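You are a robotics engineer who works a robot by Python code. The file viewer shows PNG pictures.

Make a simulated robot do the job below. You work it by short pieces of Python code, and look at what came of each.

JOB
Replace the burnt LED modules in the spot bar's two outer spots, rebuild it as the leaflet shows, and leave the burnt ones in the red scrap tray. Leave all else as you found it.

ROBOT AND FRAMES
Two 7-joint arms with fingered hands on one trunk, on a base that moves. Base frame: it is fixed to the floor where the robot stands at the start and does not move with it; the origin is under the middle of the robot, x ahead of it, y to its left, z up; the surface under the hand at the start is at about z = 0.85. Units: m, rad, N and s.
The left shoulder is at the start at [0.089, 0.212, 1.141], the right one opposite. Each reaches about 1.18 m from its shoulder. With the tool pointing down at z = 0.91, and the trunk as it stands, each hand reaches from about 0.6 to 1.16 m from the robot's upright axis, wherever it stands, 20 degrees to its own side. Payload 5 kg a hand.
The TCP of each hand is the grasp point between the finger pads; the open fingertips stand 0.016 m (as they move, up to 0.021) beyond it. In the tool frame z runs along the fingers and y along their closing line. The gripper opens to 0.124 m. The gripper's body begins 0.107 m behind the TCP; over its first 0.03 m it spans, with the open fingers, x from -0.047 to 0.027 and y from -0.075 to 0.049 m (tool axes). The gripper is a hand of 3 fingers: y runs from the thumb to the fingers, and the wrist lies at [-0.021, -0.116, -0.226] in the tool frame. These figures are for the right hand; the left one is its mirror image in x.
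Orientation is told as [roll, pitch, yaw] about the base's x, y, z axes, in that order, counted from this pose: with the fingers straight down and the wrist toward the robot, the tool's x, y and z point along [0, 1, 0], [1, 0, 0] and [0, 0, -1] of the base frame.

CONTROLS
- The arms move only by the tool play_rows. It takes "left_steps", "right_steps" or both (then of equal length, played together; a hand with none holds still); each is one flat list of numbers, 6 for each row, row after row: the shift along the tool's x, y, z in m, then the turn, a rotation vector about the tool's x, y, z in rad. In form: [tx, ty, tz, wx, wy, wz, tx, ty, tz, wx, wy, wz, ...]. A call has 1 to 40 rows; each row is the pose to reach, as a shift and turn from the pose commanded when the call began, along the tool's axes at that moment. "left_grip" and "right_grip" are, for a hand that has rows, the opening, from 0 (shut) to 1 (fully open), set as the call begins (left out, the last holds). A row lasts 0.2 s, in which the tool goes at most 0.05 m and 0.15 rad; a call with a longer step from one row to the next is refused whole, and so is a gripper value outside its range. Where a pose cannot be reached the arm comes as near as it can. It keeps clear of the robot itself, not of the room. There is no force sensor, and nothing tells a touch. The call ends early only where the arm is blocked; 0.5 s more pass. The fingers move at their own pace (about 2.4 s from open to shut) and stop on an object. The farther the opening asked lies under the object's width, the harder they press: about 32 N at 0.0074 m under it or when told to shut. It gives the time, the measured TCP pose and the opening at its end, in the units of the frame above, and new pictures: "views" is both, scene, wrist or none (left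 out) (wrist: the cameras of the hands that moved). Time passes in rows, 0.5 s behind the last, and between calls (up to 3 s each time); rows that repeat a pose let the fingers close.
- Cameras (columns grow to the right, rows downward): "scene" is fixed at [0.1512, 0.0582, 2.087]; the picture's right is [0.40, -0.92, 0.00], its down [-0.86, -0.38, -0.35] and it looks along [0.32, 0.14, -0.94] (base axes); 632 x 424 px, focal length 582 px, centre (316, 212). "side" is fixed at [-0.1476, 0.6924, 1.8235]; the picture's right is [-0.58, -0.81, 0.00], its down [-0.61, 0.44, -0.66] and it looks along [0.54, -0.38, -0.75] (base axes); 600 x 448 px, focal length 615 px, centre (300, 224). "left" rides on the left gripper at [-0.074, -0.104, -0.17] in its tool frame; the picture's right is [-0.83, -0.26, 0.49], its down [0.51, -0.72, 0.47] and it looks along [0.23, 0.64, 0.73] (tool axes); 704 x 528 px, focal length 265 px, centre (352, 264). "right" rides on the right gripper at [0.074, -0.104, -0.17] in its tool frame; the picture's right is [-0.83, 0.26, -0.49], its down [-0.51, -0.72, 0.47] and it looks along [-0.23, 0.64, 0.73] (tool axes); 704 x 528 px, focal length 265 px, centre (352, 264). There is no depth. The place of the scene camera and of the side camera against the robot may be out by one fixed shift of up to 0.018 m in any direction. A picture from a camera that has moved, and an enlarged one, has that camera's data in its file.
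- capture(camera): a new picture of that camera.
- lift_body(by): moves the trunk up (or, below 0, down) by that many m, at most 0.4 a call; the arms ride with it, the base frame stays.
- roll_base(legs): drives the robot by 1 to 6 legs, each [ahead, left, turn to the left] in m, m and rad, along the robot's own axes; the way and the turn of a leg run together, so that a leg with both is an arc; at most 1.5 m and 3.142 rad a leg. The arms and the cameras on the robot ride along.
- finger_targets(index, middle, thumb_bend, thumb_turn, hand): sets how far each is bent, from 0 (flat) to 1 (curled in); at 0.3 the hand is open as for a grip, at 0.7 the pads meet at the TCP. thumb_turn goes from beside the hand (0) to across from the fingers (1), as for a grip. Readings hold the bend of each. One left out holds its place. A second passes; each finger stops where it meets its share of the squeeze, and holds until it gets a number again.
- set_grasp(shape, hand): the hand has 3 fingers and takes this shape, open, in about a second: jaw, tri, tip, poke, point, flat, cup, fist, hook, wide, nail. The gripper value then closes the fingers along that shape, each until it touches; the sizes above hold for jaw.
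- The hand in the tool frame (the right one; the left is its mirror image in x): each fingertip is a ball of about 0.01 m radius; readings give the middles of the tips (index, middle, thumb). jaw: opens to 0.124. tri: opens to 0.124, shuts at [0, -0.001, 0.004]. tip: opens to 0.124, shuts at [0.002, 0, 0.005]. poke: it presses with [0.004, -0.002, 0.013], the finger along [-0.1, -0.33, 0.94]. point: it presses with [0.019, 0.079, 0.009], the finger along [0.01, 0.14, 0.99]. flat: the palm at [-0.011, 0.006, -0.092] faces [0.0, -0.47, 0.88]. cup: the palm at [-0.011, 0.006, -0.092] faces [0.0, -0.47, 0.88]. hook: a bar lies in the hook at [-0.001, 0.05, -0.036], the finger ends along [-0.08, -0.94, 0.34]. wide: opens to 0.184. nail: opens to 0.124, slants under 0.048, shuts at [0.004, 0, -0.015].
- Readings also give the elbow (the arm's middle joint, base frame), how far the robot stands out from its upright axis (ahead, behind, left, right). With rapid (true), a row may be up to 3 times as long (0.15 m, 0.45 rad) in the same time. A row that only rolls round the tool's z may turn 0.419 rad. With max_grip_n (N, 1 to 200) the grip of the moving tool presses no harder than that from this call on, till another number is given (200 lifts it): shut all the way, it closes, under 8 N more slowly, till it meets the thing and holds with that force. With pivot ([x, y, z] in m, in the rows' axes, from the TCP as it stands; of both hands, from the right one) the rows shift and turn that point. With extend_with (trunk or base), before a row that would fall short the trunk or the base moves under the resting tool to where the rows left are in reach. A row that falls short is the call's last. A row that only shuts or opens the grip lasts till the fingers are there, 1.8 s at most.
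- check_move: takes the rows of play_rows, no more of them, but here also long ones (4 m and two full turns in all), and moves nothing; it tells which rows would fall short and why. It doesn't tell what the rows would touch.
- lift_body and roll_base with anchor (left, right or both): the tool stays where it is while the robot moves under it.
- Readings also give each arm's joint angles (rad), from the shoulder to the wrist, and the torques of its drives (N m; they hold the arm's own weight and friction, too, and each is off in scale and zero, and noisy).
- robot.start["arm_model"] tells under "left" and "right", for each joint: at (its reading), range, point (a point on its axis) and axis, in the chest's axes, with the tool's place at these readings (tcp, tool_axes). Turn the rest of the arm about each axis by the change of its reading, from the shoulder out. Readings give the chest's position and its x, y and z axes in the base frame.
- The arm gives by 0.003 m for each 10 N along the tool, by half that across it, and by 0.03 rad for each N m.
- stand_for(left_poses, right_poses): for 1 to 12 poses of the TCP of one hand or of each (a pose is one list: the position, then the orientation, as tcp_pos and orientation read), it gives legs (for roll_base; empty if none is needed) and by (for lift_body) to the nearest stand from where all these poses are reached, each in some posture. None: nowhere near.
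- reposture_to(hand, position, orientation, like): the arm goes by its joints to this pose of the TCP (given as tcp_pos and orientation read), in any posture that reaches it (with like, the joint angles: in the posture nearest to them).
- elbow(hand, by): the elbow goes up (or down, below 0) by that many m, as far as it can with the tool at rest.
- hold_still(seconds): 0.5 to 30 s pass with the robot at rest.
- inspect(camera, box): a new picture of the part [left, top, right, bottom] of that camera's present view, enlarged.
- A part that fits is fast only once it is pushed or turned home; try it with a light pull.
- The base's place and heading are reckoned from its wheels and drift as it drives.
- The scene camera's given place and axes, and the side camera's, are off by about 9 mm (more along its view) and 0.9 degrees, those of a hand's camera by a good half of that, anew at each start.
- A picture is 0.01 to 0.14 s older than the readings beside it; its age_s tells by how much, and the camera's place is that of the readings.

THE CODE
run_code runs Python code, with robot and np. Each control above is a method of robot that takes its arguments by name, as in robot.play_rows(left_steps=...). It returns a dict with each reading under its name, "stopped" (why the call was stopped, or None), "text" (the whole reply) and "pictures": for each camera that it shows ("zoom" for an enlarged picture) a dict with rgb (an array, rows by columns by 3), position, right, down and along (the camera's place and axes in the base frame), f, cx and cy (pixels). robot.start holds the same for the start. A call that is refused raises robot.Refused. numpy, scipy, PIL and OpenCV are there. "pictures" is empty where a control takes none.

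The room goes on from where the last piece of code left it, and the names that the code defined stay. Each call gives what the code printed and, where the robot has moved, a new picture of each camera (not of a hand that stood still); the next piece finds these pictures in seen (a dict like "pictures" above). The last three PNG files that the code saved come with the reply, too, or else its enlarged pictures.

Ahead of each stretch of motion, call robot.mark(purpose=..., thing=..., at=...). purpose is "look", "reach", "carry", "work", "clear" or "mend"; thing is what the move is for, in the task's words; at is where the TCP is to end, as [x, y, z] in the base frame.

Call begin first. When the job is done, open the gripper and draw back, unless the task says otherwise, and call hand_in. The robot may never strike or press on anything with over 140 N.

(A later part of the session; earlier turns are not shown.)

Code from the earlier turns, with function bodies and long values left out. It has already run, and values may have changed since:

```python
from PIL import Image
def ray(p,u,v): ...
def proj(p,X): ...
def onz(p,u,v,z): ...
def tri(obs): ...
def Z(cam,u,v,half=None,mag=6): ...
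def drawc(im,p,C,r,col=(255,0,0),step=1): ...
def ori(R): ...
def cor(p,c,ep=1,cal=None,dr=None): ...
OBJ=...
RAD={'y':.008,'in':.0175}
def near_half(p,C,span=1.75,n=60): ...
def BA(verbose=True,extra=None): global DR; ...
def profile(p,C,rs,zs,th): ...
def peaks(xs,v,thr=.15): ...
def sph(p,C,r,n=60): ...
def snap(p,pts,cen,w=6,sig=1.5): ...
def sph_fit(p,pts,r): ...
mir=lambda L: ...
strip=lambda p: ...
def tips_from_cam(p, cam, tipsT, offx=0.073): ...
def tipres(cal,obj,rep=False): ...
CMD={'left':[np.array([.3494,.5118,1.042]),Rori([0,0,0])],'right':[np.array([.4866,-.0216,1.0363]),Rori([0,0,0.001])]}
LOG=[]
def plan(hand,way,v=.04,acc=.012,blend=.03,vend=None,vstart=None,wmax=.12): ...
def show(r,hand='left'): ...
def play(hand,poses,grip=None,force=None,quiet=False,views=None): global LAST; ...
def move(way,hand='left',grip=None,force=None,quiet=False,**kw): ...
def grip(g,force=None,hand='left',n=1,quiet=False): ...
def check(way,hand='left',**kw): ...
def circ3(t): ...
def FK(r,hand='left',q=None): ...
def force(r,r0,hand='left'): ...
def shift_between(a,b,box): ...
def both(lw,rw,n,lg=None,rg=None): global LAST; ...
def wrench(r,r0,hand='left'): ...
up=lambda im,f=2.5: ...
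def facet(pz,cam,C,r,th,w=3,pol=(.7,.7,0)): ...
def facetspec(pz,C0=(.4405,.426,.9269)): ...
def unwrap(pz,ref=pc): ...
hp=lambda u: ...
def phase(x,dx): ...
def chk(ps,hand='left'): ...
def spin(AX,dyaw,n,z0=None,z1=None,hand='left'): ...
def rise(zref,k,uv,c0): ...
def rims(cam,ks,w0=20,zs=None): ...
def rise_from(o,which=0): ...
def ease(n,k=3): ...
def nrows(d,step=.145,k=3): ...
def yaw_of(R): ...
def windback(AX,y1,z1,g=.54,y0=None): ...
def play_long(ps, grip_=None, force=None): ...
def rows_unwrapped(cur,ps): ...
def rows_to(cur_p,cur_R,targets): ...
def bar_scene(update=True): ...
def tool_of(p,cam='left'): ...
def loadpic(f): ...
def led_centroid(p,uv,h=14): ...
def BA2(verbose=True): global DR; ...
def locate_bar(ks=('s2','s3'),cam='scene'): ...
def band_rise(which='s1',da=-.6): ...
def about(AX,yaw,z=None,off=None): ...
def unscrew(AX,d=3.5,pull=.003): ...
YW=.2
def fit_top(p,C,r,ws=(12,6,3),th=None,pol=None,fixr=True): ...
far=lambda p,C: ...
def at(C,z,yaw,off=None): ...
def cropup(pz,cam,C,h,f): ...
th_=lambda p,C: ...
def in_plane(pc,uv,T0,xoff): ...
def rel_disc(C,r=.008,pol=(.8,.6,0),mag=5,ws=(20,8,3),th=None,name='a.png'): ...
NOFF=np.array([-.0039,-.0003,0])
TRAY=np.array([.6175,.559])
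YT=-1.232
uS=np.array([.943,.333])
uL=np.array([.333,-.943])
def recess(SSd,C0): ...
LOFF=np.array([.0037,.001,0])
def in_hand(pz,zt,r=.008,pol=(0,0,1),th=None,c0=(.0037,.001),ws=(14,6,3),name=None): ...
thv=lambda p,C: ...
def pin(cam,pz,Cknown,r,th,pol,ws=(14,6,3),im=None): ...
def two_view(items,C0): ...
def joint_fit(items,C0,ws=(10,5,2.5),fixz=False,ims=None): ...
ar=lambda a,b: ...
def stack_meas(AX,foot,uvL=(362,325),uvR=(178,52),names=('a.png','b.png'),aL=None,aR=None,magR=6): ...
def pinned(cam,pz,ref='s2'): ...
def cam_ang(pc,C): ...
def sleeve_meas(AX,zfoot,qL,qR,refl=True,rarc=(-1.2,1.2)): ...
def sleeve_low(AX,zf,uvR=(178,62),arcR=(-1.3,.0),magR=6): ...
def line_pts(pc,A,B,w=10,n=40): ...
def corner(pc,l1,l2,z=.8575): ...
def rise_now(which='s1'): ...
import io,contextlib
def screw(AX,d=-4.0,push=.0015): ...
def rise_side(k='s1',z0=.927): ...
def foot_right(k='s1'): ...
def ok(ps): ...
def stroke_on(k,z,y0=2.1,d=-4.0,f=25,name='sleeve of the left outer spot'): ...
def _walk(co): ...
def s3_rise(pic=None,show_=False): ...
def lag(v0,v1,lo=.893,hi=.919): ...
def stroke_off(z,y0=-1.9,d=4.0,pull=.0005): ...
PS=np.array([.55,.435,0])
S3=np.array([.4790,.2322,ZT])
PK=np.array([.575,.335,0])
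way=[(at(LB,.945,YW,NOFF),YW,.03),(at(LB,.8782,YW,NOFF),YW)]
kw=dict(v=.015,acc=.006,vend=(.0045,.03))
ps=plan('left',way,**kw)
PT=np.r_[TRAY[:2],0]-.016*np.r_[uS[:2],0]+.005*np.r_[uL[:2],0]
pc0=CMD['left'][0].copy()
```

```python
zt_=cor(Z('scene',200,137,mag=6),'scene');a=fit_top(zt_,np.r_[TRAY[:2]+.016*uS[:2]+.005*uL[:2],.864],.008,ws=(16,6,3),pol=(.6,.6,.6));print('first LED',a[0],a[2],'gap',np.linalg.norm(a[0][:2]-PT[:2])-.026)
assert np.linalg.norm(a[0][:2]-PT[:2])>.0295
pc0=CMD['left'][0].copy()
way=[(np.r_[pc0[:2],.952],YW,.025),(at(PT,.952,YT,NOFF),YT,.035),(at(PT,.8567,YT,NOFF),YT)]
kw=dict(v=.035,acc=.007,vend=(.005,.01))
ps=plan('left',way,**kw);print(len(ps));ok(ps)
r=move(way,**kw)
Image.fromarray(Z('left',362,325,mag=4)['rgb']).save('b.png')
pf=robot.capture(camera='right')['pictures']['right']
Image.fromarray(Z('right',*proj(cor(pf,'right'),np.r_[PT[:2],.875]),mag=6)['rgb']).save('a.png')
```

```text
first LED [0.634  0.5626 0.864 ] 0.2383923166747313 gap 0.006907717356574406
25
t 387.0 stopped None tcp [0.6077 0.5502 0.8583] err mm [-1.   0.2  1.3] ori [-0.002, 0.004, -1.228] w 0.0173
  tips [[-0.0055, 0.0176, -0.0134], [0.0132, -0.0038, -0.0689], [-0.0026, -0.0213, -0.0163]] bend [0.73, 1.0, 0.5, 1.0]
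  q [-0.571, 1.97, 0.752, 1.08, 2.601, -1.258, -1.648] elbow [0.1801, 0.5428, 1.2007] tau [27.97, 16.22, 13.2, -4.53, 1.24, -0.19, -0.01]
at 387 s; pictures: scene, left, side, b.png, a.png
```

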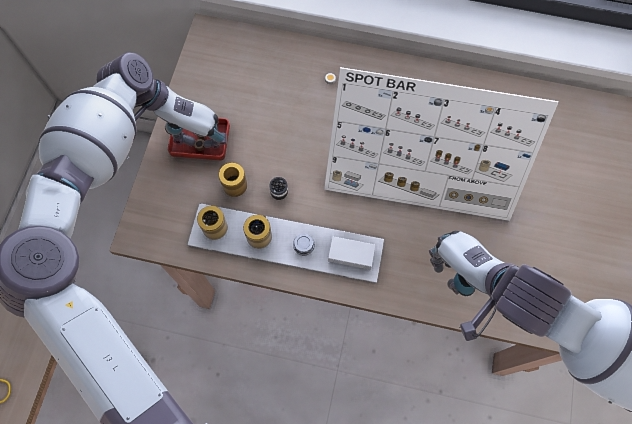

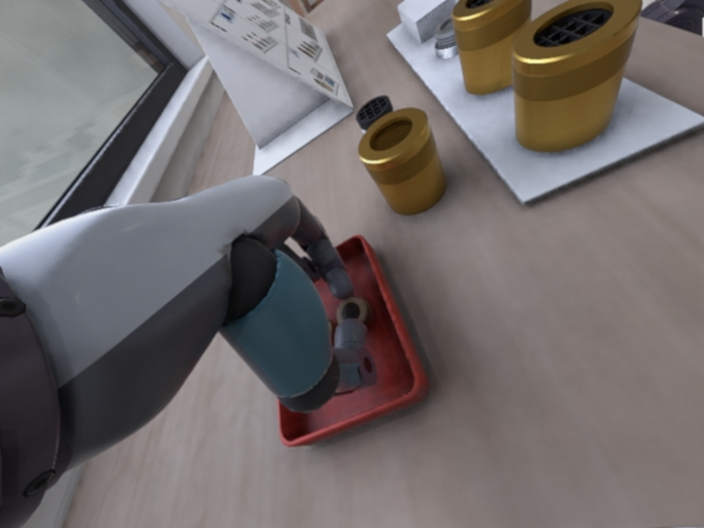

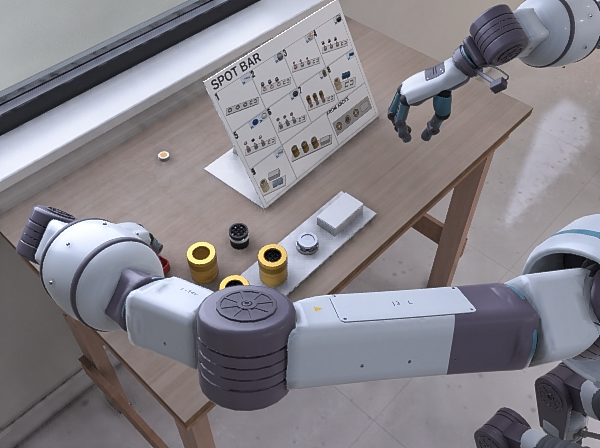

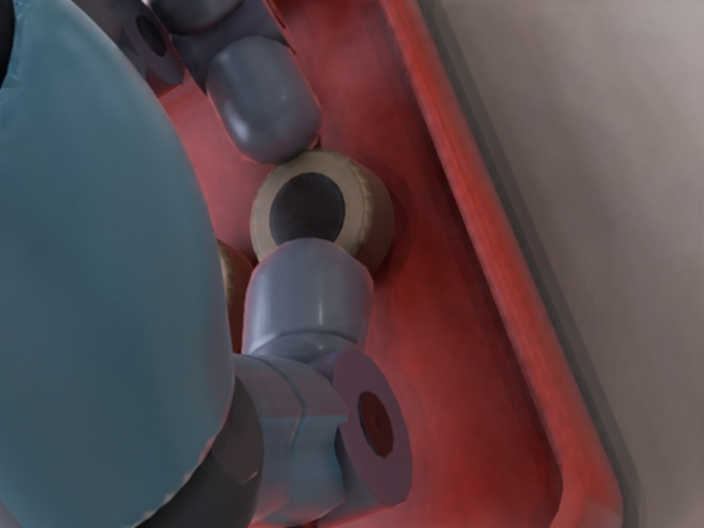

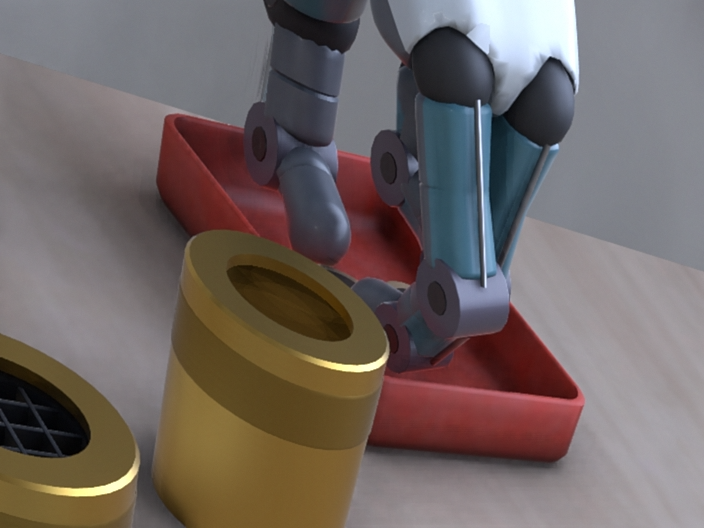

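```python
robot.mark(purpose='clear',thing='burnt LED module of the right outer spot',at=[float(PT[0]),float(PT[1]),.93])
r=grip(.215,n=2,quiet=True);print(r['left_gripper_width'])
Image.fromarray(Z('left',362,325,mag=4)['rgb']).save('c.png')
with contextlib.redirect_stdout(io.StringIO()): locate_bar(ks=('s1','s2'))
print(OBJ['s1'],OBJ['s2'],OBJ['s3'])
pfs={c:robot.capture(camera=c)['pictures'][c] for c in('scene','side','right')}
def zc(c,X,mag=6): return cor(Z(c,*proj(cor(pfs[c],c),np.array(X)),mag=mag),c)
SS3={c:zc(c,[S3[0],S3[1],.8815]) for c in('scene','side')}
RC3=recess(SS3,np.r_[S3[:2],.8815])
ob=[]
for c in('scene','side'):
    q=zc(c,OBJ['ledB']);a=fit_top(q,OBJ['ledB'],.008,ws=(14,6,3),pol=(0,0,1));print(c,a[:3]);ob.append((q,*proj(q,a[0])))
    im=q['rgb'].copy();drawc(im,q,a[0],.008);Image.fromarray(im).save('a.png' if c=='scene' else 'b.png')
print('LED B',tri(ob))
ob=[]
for c in('scene','side'):
    q=zc(c,[PK[0],PK[1],.89]);a=fit_top(q,np.r_[PK[:2],.890],.02,ws=(12,5,3),pol=(.6,.6,.6),th=lambda p,C:near_half(p,C,1.5)+np.pi);print(c,a[:3]);ob.append((q,*proj(q,a[0])))
print('stack',tri(ob));PKm=tri(ob)[0]
ob=[]
for c in('scene','side'):
    q=zc(c,[PS[0],PS[1],.915]);a=fit_top(q,np.r_[PS[:2],.9148],RAD['in'],ws=(12,5,3),pol=(.7,.7,0));print(c,a[:3]);ob.append((q,*proj(q,a[0])))
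print('sleeve',tri(ob));PSm=tri(ob)[0]
```

```text
0.0261
[0.4369 0.4275 0.9238] [0.458  0.3298 0.9238] [0.479  0.2322 0.9238]
scene (array([0.4785, 0.2321, 0.8815]), np.float64(0.014260303341350372), np.float64(0.01599555876909016))
side (array([0.4787, 0.2322, 0.8815]), np.float64(0.01419290592681395), np.float64(0.19491848369618664))
(array([0.4786, 0.2322, 0.8815]), [array([-0. , -0.2]), array([0.2, 0.1])])
scene (array([0.8937, 0.3463, 0.862 ]), 0.008, np.float64(0.12532061720455445))
side (array([0.8937, 0.3464, 0.862 ]), 0.008, np.float64(0.24647519823134828))
LED B (array([0.8937, 0.3463, 0.862 ]), [array([-0., -0.]), array([0., 0.])])
scene (array([0.5745, 0.3359, 0.89  ]), 0.02, np.float64(0.020629049068279934))
side (array([0.5702, 0.3364, 0.89  ]), 0.02, np.float64(1.1615246246379598))
stack (array([0.5742, 0.3357, 0.8869]), [array([0.6, 4.2]), array([-3.9, -2.3])])
scene (array([0.5482, 0.4349, 0.9148]), np.float64(0.017330777929079024), np.float64(0.007471041177777509))
side (array([0.5481, 0.4348, 0.9148]), np.float64(0.017330777929079024), np.float64(0.006135940361023575))
sleeve (array([0.5481, 0.4349, 0.9149]), [array([0. , 0.1]), array([-0.1, -0.1])])
at 388 s; pictures: scene, left, side, c.png, a.png, b.png
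```

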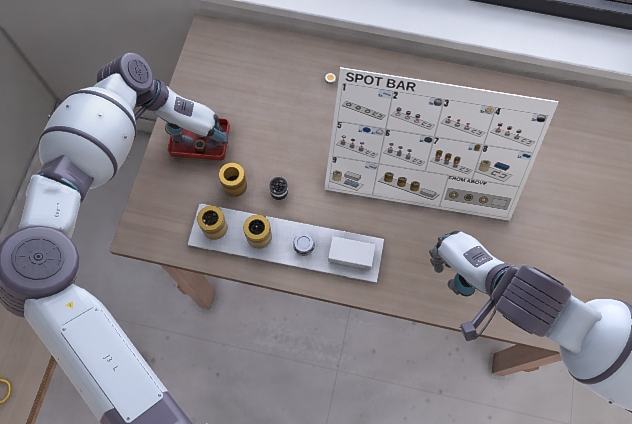

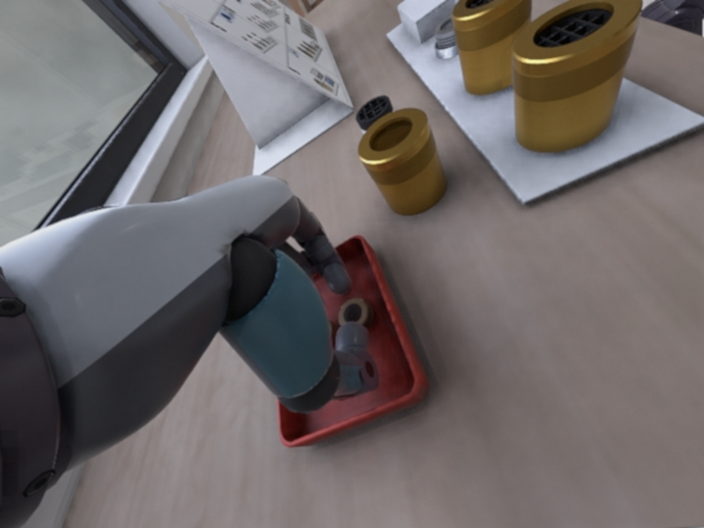

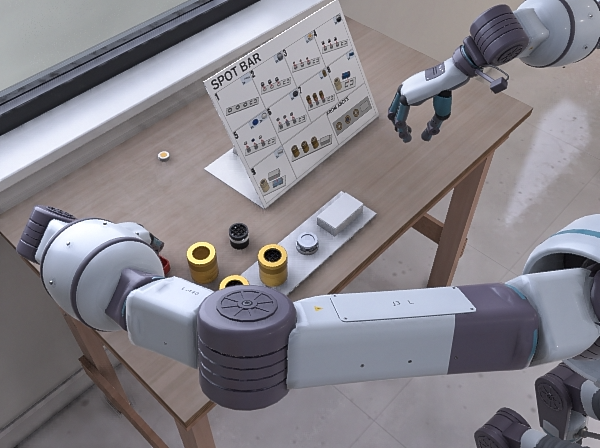

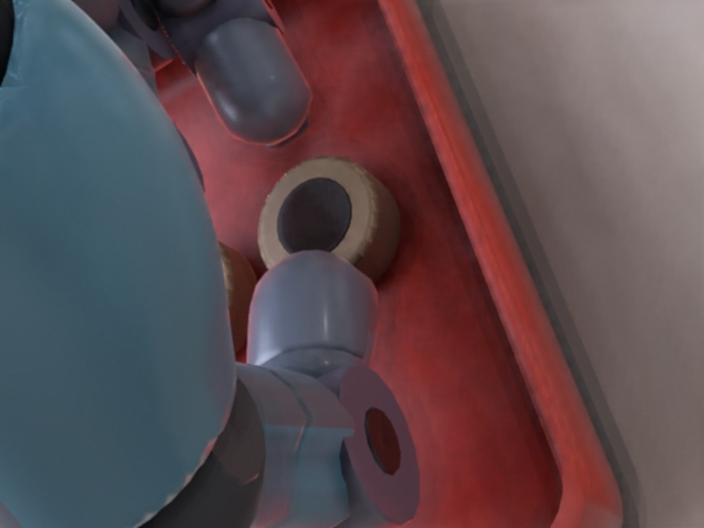

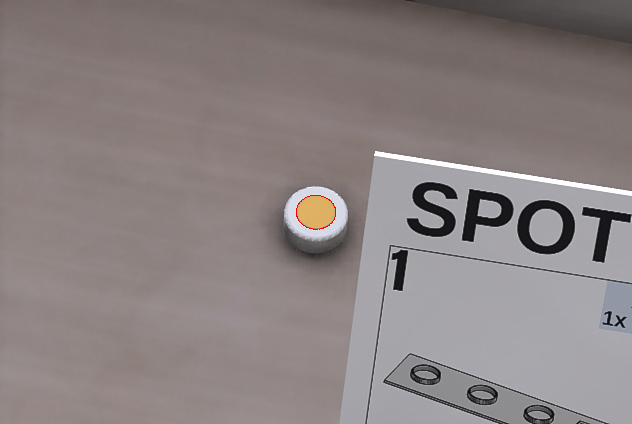

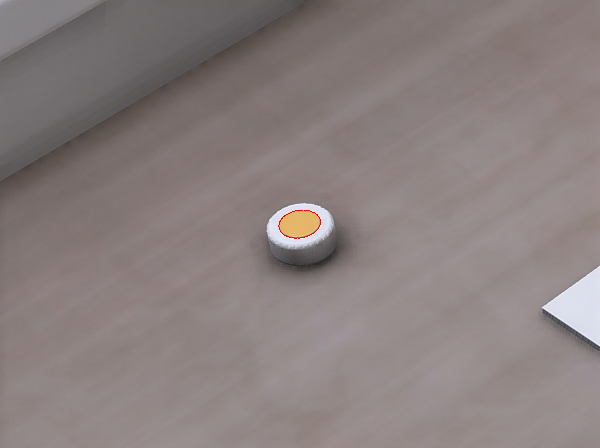

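```python
PKm=np.array([.5745,.3359,.89]);LEDB=np.array([.8937,.3463,.862])
cS=cor(pfs['scene'],'scene');cD=cor(pfs['side'],'side')
LF_bl=tri([(cS,324.5,191),(cD,263.5,208)]);LF_tl=tri([(cS,340,67.5),(cD,204,81)]);LF_br=onz(cS,511,221,.855);print(LF_bl,LF_tl,LF_br)
LA=LF_bl[0];LU=LF_tl[0]-LA;LV=LF_br-LA;LV[2]=0
def leaf_d(P):
    P=np.atleast_2d(P)-LA;u=np.clip(P@LU/(LU@LU),0,1);v=np.clip(P@LV/(LV@LV),0,1)
    return np.linalg.norm(P-u[:,None]*LU-v[:,None]*LV,axis=1)
HS=np.array([[0,.045,0,.015],[.016,.045,0,.015],[0,-.045,0,.015],[-.012,.06,-.04,.016],[.02,.06,-.04,.016],[-.012,.06,-.08,.02],[.02,.06,-.08,.02],[0,-.05,-.06,.02],[0,0,-.12,.05],[.01,-.05,-.16,.05],[.021,-.116,-.226,.07],[-.074,-.104,-.17,.028]])
def clear_leaf(ps):
    d=np.array([leaf_d(p+HS[:,:3]@R_.T)-HS[:,3] for p,R_ in ps]);i,j=np.unravel_index(d.argmin(),d.shape);return round(float(d.min()),3),int(i),int(j)
YB=-.8
sv=[CMD['left'][0].copy(),CMD['left'][1].copy()]
w1=[(np.r_[sv[0][:2],.925],YT,.025),(np.array([.65,.52,.935]),-1.15)]
p1=plan('left',w1,v=.035,acc=.01)
CMD['left']=[p1[-1][0],p1[-1][1]]
w2=[(at(LEDB,.93,YB,LOFF),YB,.03),(at(LEDB,.8668,YB,LOFF),YB)]
p2=plan('left',w2,v=.035,acc=.008,vend=(.006,.02))
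CMD['left']=[p2[-1][0],p2[-1][1]]
w3=[(at(LEDB,.94,YB,LOFF),YB,.025),(np.array([.74,.41,.95]),YB,.08),(np.array([.56,.36,.955]),-.35,.08),(at(RC3,.95,YW,LOFF),YW,.025),(at(RC3,.905,YW,LOFF),YW)]
p3=plan('left',w3,v=.03,acc=.006,vstart=(.006,.01),vend=(.008,.01))
CMD['left']=sv
print(len(p1),len(p2),len(p3),clear_leaf(p1),clear_leaf(p2),clear_leaf(p3))
print(chk(p1+p2));print(chk(p1[-1:]+p2[2::3]+p2[-1:]+p3[1::2]+p3[-1:]))
```

```text
(array([0.6196, 0.2443, 0.8551]), [array([-0.2, -1.5]), array([1.3, 0.8])]) (array([0.7623, 0.2791, 1.1197]), [array([0., 0.]), array([-0., -0.])]) [ 0.7181 -0.1666  0.855 ]
7 17 29 (0.18, 6, 5) (0.068, 11, 11) (0.057, 13, 5)
every row is in reach
left fingertips at the last pose, as now bent (base frame): [[0.904, 0.325, 0.881], [0.897, 0.357, 0.925], [0.872, 0.36, 0.883]]
every row is in reach
left fingertips at the last pose, as now bent (base frame): [[0.502, 0.229, 0.919], [0.472, 0.24, 0.963], [0.456, 0.221, 0.921]]
at 388 s; pictures: scene, side
```

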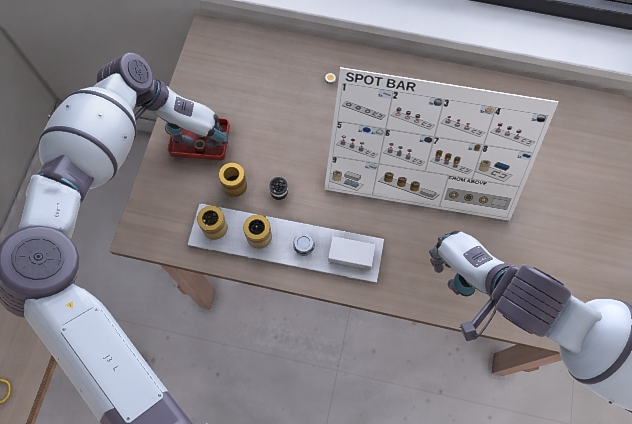

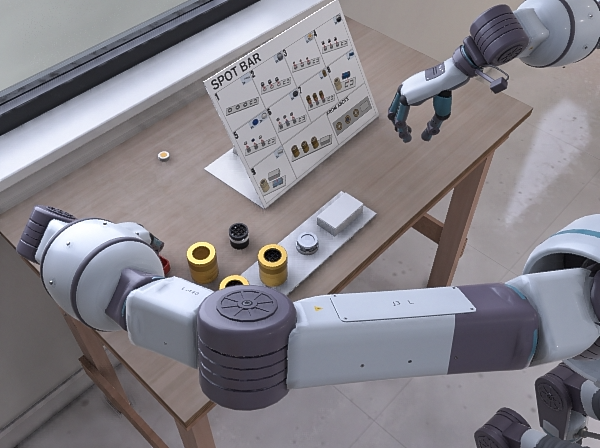

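```python
r=move(w1,v=.035,acc=.01,vstart=(.008,.012),quiet=True)
robot.mark(purpose='reach',thing='new LED module for the right outer spot',at=[float(x) for x in at(LEDB,.8668,YB,LOFF)])
r=robot.set_grasp(shape='jaw',hand='left');print(r['left_gripper_width'],r['stopped'])
w2=[(at(LEDB,.93,YB,LOFF),YB,.03),(at(LEDB,.887,YB,LOFF),YB)]
r=move(w2,grip=.33,force=15,v=.03,acc=.008,vend=(.008,.01))
thv_=thv
C_=rel_disc(LEDB,pol=(0,0,1),th=thv)
o_=in_hand(Z('left',362,325,mag=5),r['left_tcp_pos'][2]-.862,name='b.png',th=thv)
```

```text
0.1149 None
t 394.9 stopped None tcp [0.8895 0.3441 0.8859] err mm [-1.6 -0.3 -1.4] ori [0.002, 0.001, -0.796] w 0.0413
  tips [[-0.0074, 0.0298, 0.0052], [0.0159, 0.0304, 0.0042], [-0.0002, -0.0311, 0.0029]] bend [0.57, 0.57, 0.56, 1.0]
  q [-0.923, 2.545, 1.169, 0.508, 2.487, -1.089, -1.1] elbow [0.3949, 0.3536, 1.1533] tau [46.73, 1.86, 8.89, -4.55, 1.19, 0.37, 0.01]
seen at [0.8923 0.3468 0.862 ] fit 0.24 reading-cmd mm [-1.2541  0.5231  0.3451]
in hand [ 0.0025 -0.001   0.0239] fit 0.25 40
at 395 s; pictures: scene, left, side, a.png, b.png
```

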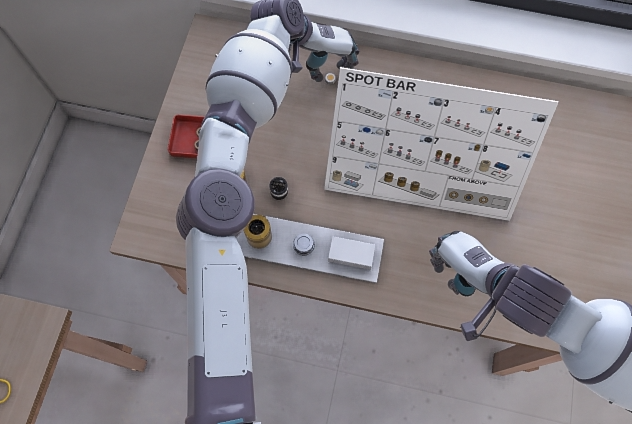

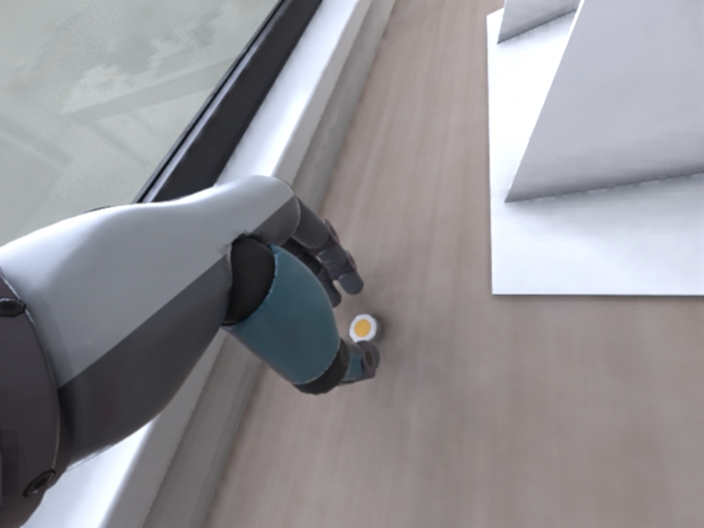

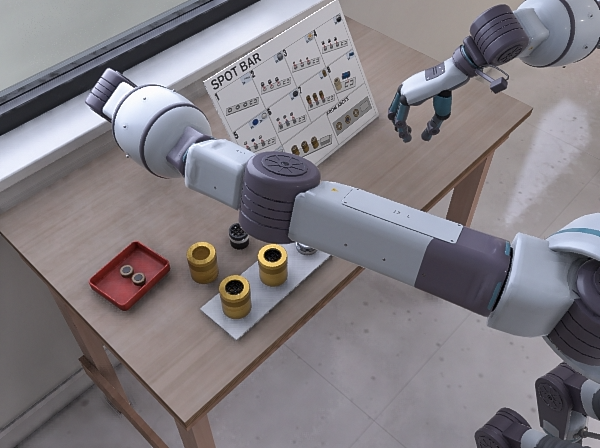

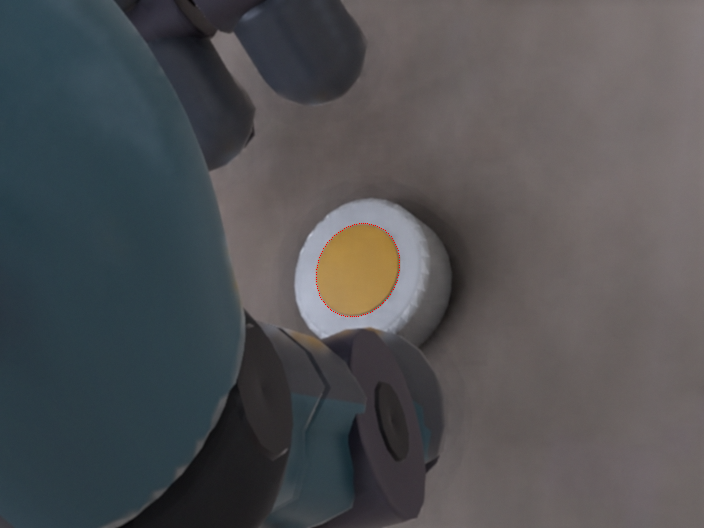

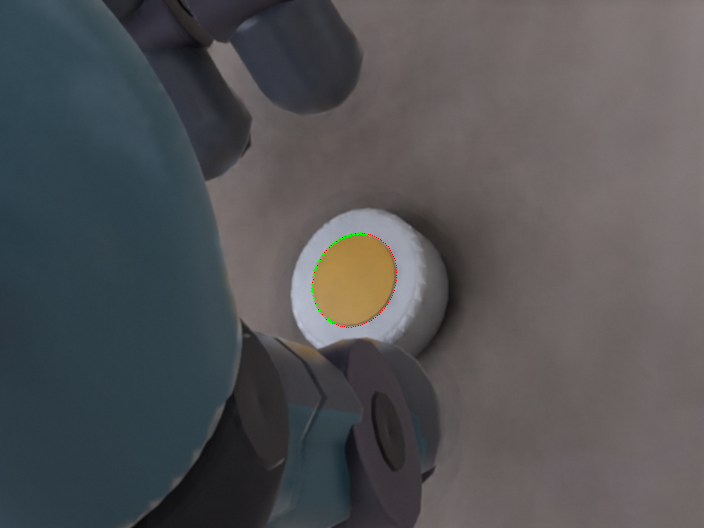

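```python
CB=np.array([.8926,.3466,.862])
r=move([(at(CB,.8668,YB,LOFF),YB)],v=.008,acc=.004,vend=(.003,.004))
o_=in_hand(Z('left',362,325,mag=5),.0048,name='a.png',th=thv)
if abs(o_[0]-.0037)<.002 and abs(o_[1])<.003:
    r=grip(0,force=5);print(circ3(r['left_fingertips']))
    o_=in_hand(Z('left',362,325,mag=5),.0048,name='b.png',th=thv)
print(LOG[61][3]['left_fingertips'],LOG[62][3]['left_fingertips'],LOG[63][3]['left_fingertips'],LOG[64][3]['left_fingertips'])
```

```text
t 396.3 stopped None tcp [0.889  0.3451 0.867 ] err mm [-1.   0.4 -0.1] ori [0.002, 0.001, -0.796] w 0.0413
  tips [[-0.0074, 0.0298, 0.0052], [0.0159, 0.0304, 0.0042], [-0.0002, -0.0311, 0.0029]] bend [0.57, 0.57, 0.56, 1.0]
  q [-0.948, 2.541, 1.178, 0.51, 2.489, -1.072, -1.112] elbow [0.3925, 0.3571, 1.1439] tau [46.87, 0.49, 8.41, -4.16, 1.03, 0.48, 0.07]
in hand [0.0034 0.0009 0.0048] fit 0.22 40
t 398.0 stopped None tcp [0.8889 0.3451 0.8672] err mm [-1.1  0.4  0.1] ori [0.002, -0.001, -0.796] w 0.0191
  tips [[-0.0079, 0.0159, 0.0033], [0.0157, 0.0165, 0.0057], [-0.0001, -0.0219, 0.003]] bend [0.67, 0.66, 0.62, 1.0]
  q [-0.948, 2.541, 1.178, 0.511, 2.489, -1.07, -1.112] elbow [0.3951, 0.3572, 1.1457] tau [46.13, 0.68, 8.35, -4.47, 1.02, 0.42, 0.04]
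(array([ 0.0043, -0.0013]), np.float64(0.021095333916049928))
in hand [ 0.0024 -0.0011  0.0048] fit 0.5 7
[[-0.0092, 0.0161, 0.0049], [0.0155, 0.0191, 0.0043], [-0.0003, -0.0183, 0.0046]] [[-0.0092, 0.0161, 0.0049], [0.0155, 0.0191, 0.0043], [-0.0003, -0.0183, 0.0046]] [[-0.0092, 0.0161, 0.0049], [0.0161, 0.0183, 0.0048], [-0.0003, -0.0183, 0.0046]] [[-0.0089, 0.0089, 0.0032], [0.0161, 0.0152, 0.0065], [-0.0001, -0.0096, 0.0038]]
at 398 s; pictures: scene, left, side, a.png, b.png
```

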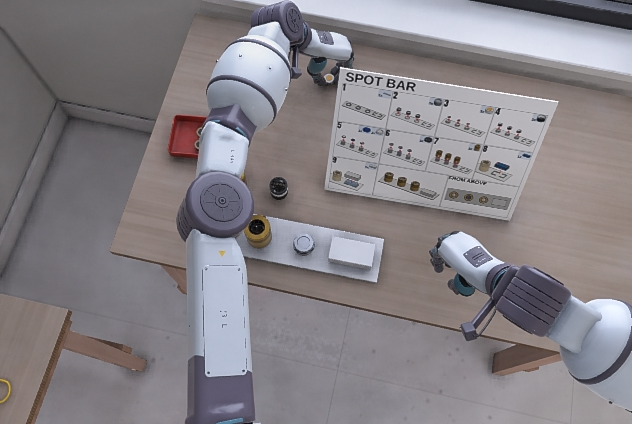

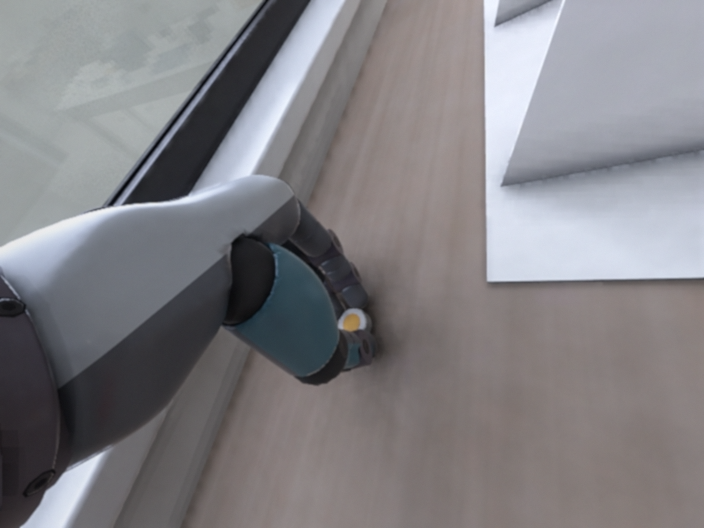

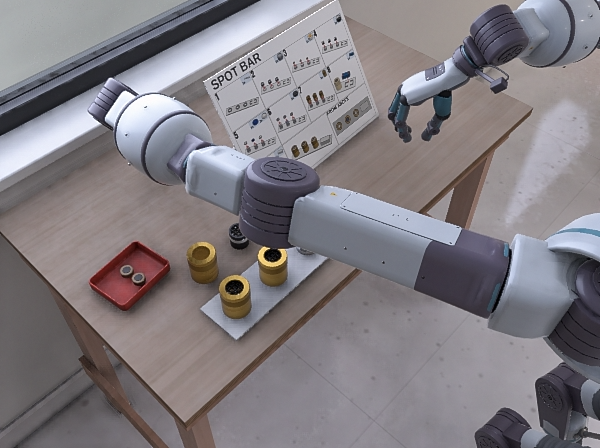

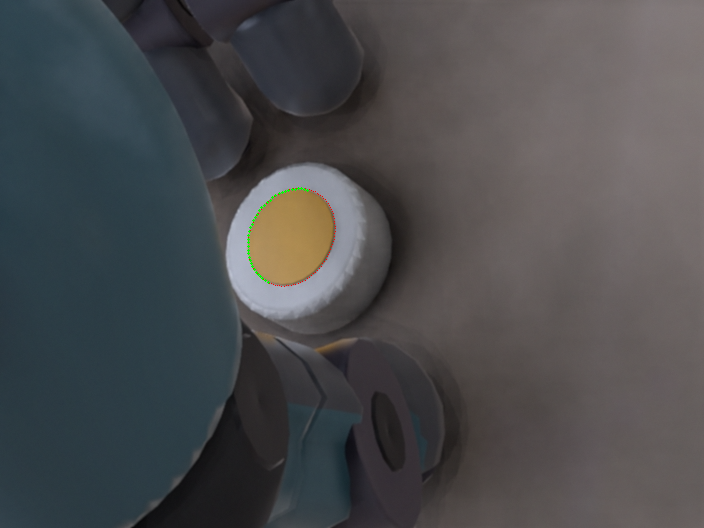

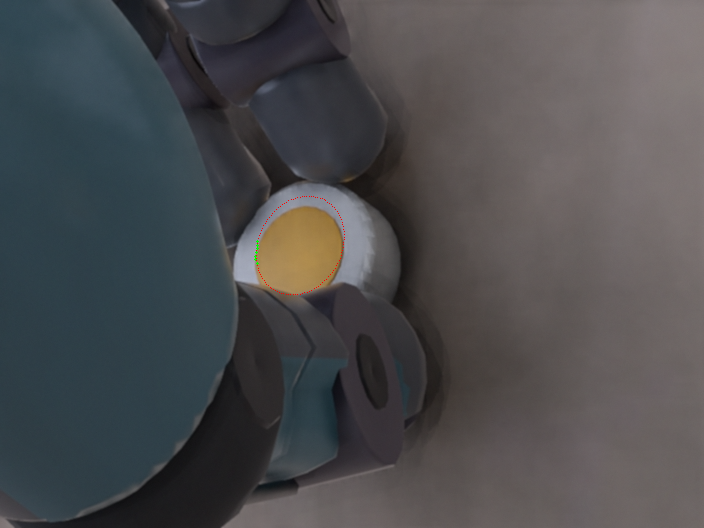

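```python
robot.mark(purpose='carry',thing='new LED module (into the right outer spot)',at=[float(x) for x in at(RC3,.897,YW,LOFF)])
pc0=CMD['left'][0].copy()
r=play('left',[(pc0+[0,0,dz],CMD['left'][1]) for dz in (.002,.006,.012,.020)]);print(circ3(r['left_fingertips']))
o_=in_hand(Z('left',362,325,mag=5),.0048,name='a.png',th=thv,c0=(.003,-.002),ws=(20,8,3))
pf=robot.capture(camera='side')['pictures']['side']
Image.fromarray(Z('scene',330,75,mag=6)['rgb']).save('b.png')
```

```text
t 399.3 stopped None tcp [0.889  0.3459 0.8858] err mm [-1.   1.2 -1.3] ori [0.002, -0.001, -0.796] w 0.0142
  tips [[-0.0082, 0.0123, 0.0039], [0.0151, 0.0134, 0.004], [-0.0006, -0.0163, 0.0033]] bend [0.7, 0.69, 0.65, 1.0]
  q [-0.922, 2.536, 1.175, 0.522, 2.48, -1.086, -1.094] elbow [0.3916, 0.3607, 1.1554] tau [46.5, 1.84, 8.93, -4.66, 1.15, 0.33, -0.03]
(array([0.004 , 0.0002]), np.float64(0.01718389932093097))
in hand [ 0.0021 -0.0024  0.0048] fit 0.77 15
at 400 s; pictures: scene, left, side, a.png, b.png
```

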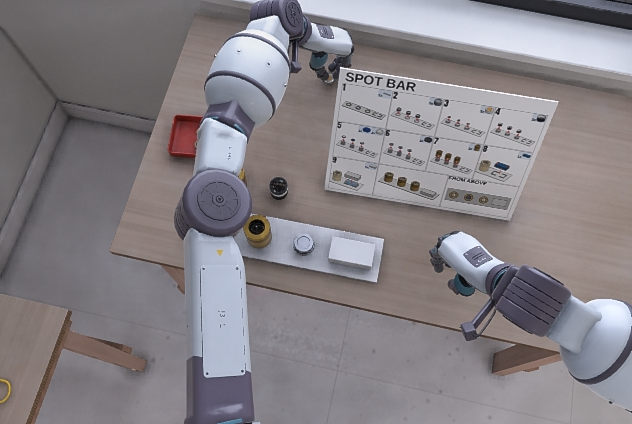

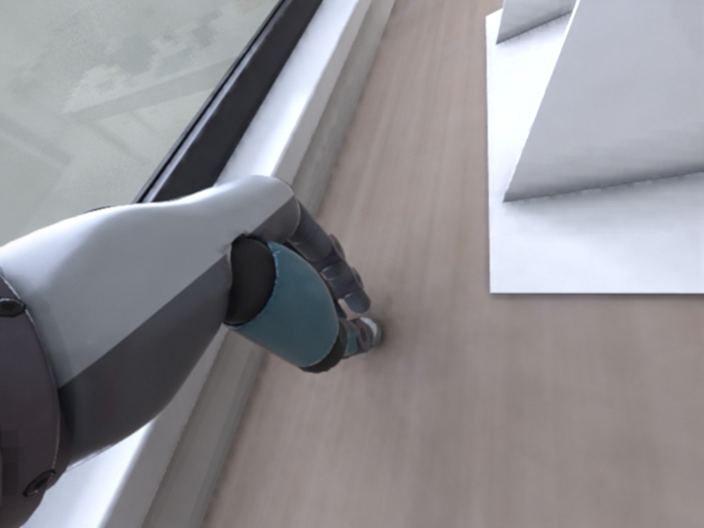

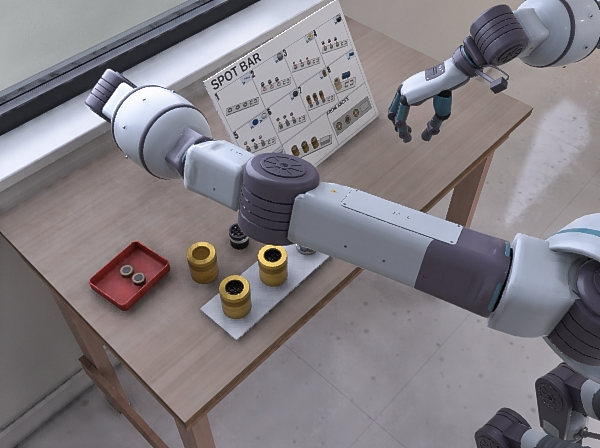

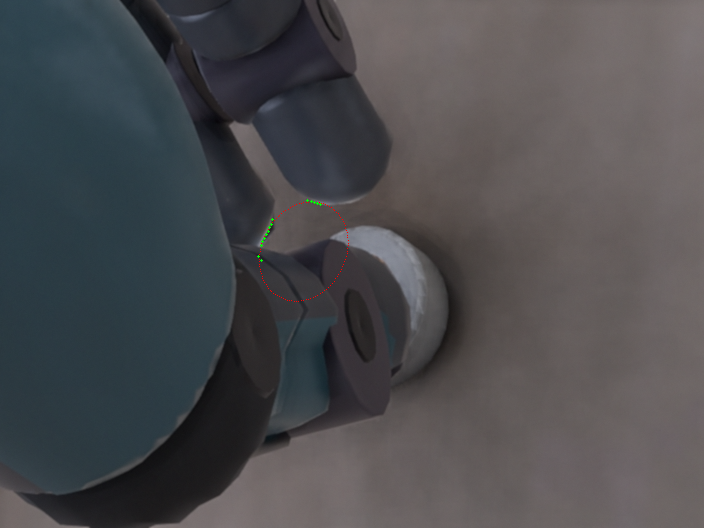

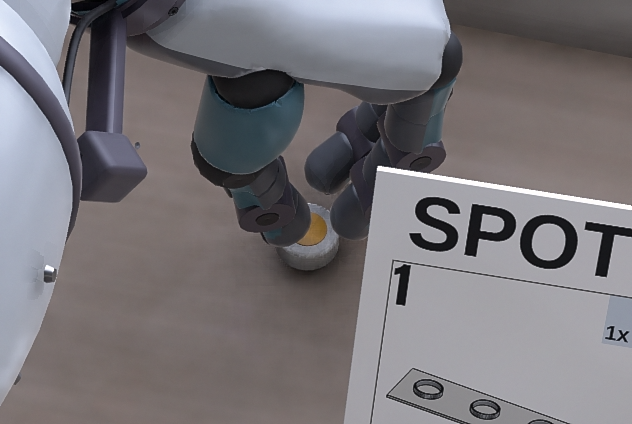

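```python
pfs={c:robot.capture(camera=c)['pictures'][c] for c in('scene','side','left')}
q=zc('scene',LEDB);a=fit_top(q,LEDB,.008,ws=(16,6,3),pol=(0,0,1),th=lambda p,C:ar(-3.3,-1.2));print(a[:3],len(a[3]))
im=q['rgb'].copy();drawc(im,q,a[0],.008);drawc(im,q,a[0]-[0,0,.001],.013);Image.fromarray(im).save('a.png')
cS=cor(pfs['scene'],'scene');cD=cor(pfs['side'],'side')
Image.fromarray(Z('scene',330,50,mag=3)['rgb']).save('b.png')
Image.fromarray(Z('side',100,120,mag=2.5)['rgb']).save('c.png')
for px in((195,14),(400,50),(632,88)): print('table far edge',onz(cS,*px,.8516))
```

```text
(array([0.8908, 0.3501, 0.862 ]), 0.008, np.float64(0.03682844520875696)) 40
table far edge [0.9338 0.7402 0.8516]
table far edge [1.0446 0.2211 0.8516]
table far edge [ 1.172  -0.3376  0.8516]
at 400 s; pictures: a.png, b.png, c.png
```

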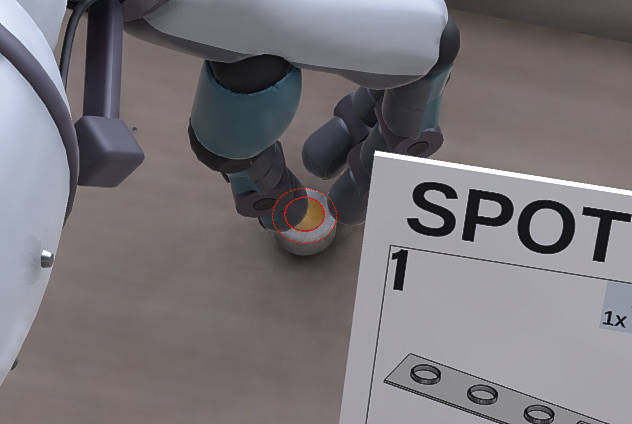

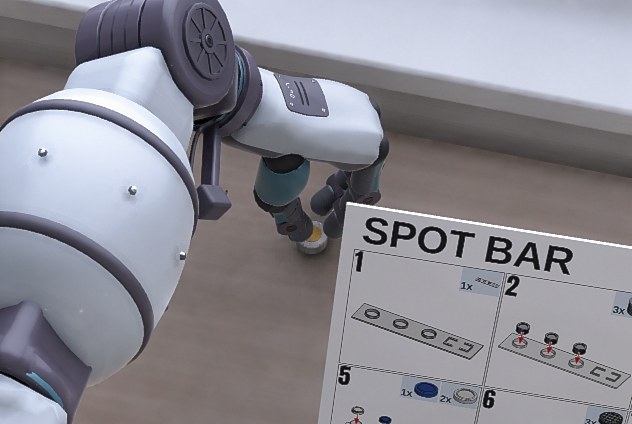

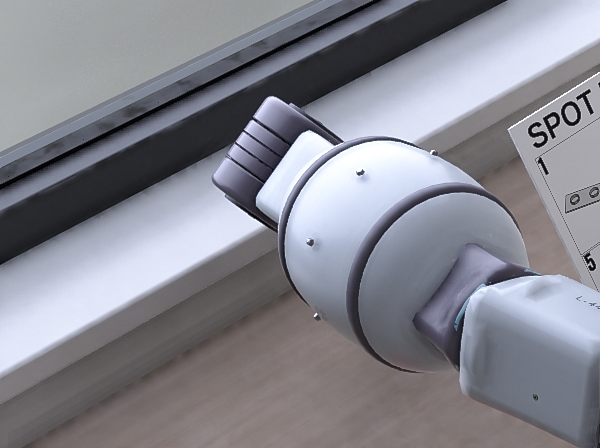

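```python
def plane_(c,a_,b_):
    o,d1=ray(c,*a_);_,d2=ray(c,*b_);n=np.cross(d1,d2);n/=np.linalg.norm(n);return n,n@o
n1,k1=plane_(cS,(435.3,38.3),(304.7,13.3));n2,k2=plane_(cD,(0,180.4),(108,124.4))
for y in(.25,.35,.45): print(np.linalg.solve(np.array([n1,n2,[0,1,0]]),[k1,k2,y]))
LEDB=np.array([.8908,.3501,.862])
tgt=at(LEDB,.850,YB,NOFF)
print(tgt,chk([(at(LEDB,.885,YB,NOFF),CMD['left'][1]),(tgt,CMD['left'][1])]))
```

```text
[1.0732 0.25   0.8787]
[1.0441 0.35   0.891 ]
[1.015  0.45   0.9033]
[0.8946 0.3526 0.8503] every row is in reach
left fingertips at the last pose, as now bent (base frame): [[0.895, 0.34, 0.845], [0.912, 0.358, 0.845], [0.884, 0.363, 0.846]]
at 400 s; pictures: scene, side
```

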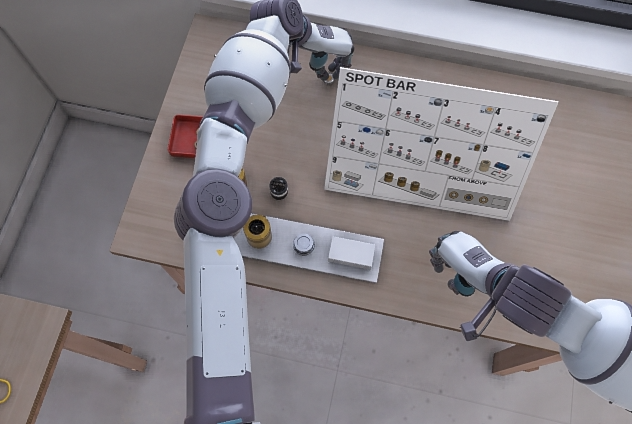

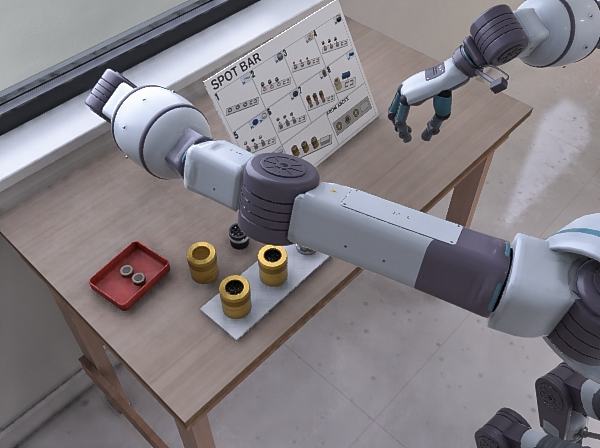

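```python
robot.mark(purpose='mend',thing='new LED module (grip anew after it slipped from the tips)',at=[float(x) for x in tgt])
r=robot.set_grasp(shape='nail',hand='left');print(r['left_gripper_width'],r['stopped'])
pc0=CMD['left'][0].copy();Rc=CMD['left'][1];h_=at(LEDB,.884,YB,NOFF)
ps=[(pc0+(h_-pc0)*min(1,(i+1)/6),Rc) for i in range(9)]+[(at(LEDB,z_,YB,NOFF),Rc) for z_ in(.881,.876,.871,.867,.865)]
r=play('left',ps,grip=.27,force=15)
o_=in_hand(Z('left',362,325,mag=5),.003,name='a.png',c0=(-.0039,0),ws=(20,8,3),th=thv)
q=zc('scene',LEDB);Image.fromarray(q['rgb']).save('b.png')
```

```text
0.1131 None
t 404.1 stopped None tcp [0.8935 0.3529 0.8659] err mm [-1.1  0.3  0.6] ori [0.002, -0.001, -0.796] w 0.0339
  tips [[-0.0039, 0.0276, -0.0149], [0.0129, -0.0042, -0.0561], [-0.0036, -0.0274, -0.0175]] bend [0.7, 0.93, 0.5, 1.0]
  q [-1.052, 2.567, 1.58, 0.412, 2.14, -1.168, -1.098] elbow [0.4, 0.3432, 1.1159] tau [47.55, -1.86, 7.5, 1.36, 1.08, 0.51, 0.05]
in hand [-0.0042 -0.0015  0.003 ] fit 0.25 38
at 404 s; pictures: scene, left, side, a.png, b.png
```

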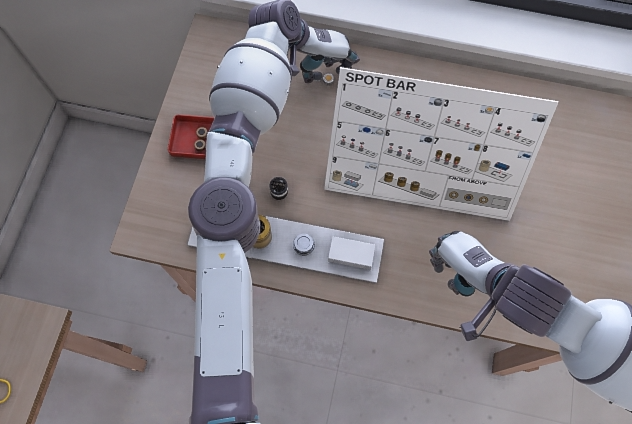

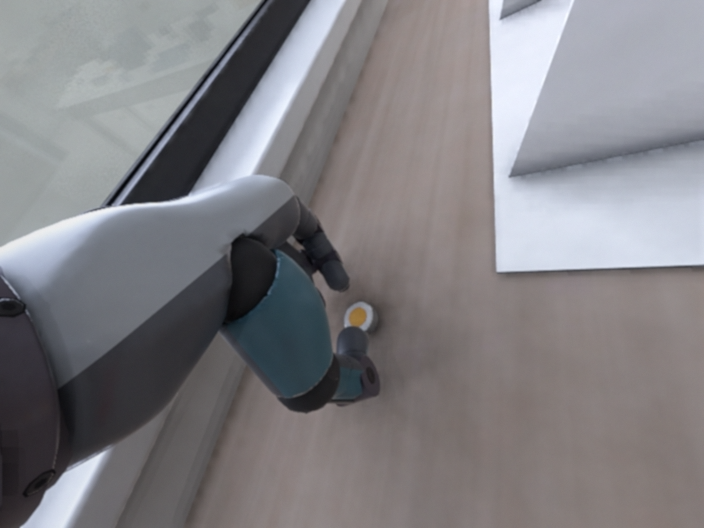

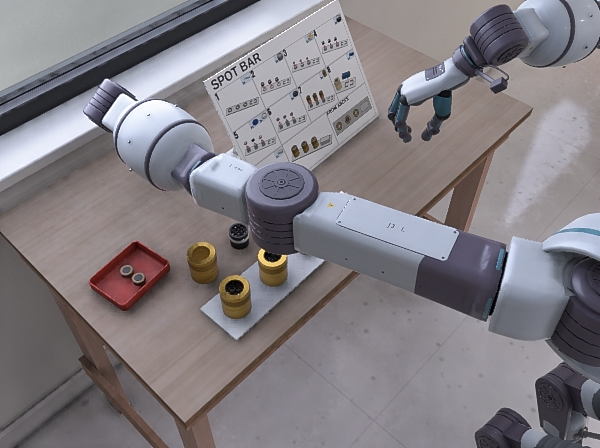

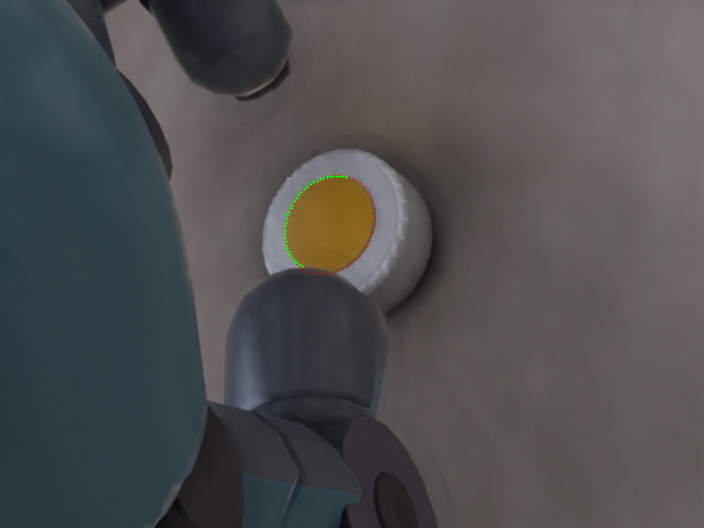

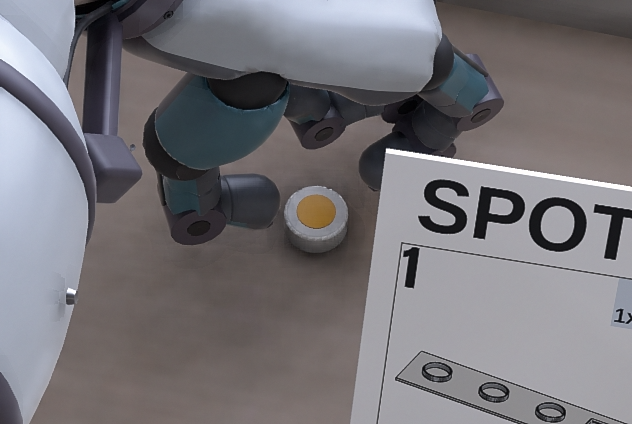

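```python
r=play('left',[(at(LEDB,z_,YB,NOFF),Rc) for z_ in(.861,.856,.852,.850)])
o_=in_hand(Z('left',362,325,mag=5),-.012,name='a.png',c0=(-.0042,-.001),ws=(20,8,3),th=thv)
pc0=CMD['left'][0].copy();pc0[2]-=.0005
r=play('left',[(pc0,Rc)]*6,grip=0,force=5)
o_=in_hand(Z('left',362,325,mag=5),-.012,name='b.png',c0=(-.0042,-.002),ws=(20,8,3),th=thv)
q=zc('scene',LEDB);Image.fromarray(q['rgb']).save('c.png')
```

```text
t 405.3 stopped None tcp [0.8921 0.3524 0.8506] err mm [-2.5 -0.2  0.3] ori [0.002, -0.001, -0.796] w 0.0339
  tips [[-0.0039, 0.0276, -0.0149], [0.0129, -0.0042, -0.0561], [-0.0036, -0.0274, -0.0175]] bend [0.7, 0.93, 0.5, 1.0]
  q [-1.072, 2.569, 1.583, 0.408, 2.145, -1.154, -1.11] elbow [0.3966, 0.3416, 1.1087] tau [47.58, -2.42, 7.44, 1.17, 1.0, 0.4, 0.08]
in hand [-0.0033 -0.0006 -0.012 ] fit 0.25 40
t 407.4 stopped None tcp [0.8928 0.3523 0.8508] err mm [-1.8 -0.3  1. ] ori [0.002, -0.001, -0.796] w 0.0189
  tips [[-0.0046, 0.0177, -0.0156], [0.0126, -0.0042, -0.0648], [-0.0027, -0.0219, -0.0169]] bend [0.73, 0.97, 0.5, 1.0]
  q [-1.07, 2.569, 1.581, 0.408, 2.145, -1.154, -1.108] elbow [0.3966, 0.3416, 1.1087] tau [44.91, -2.42, 6.84, 1.05, 0.85, 0.36, 0.02]
in hand [-0.0035 -0.0027 -0.012 ] fit 0.21 38
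at 407 s; pictures: scene, left, side, a.png, b.png, c.png
```

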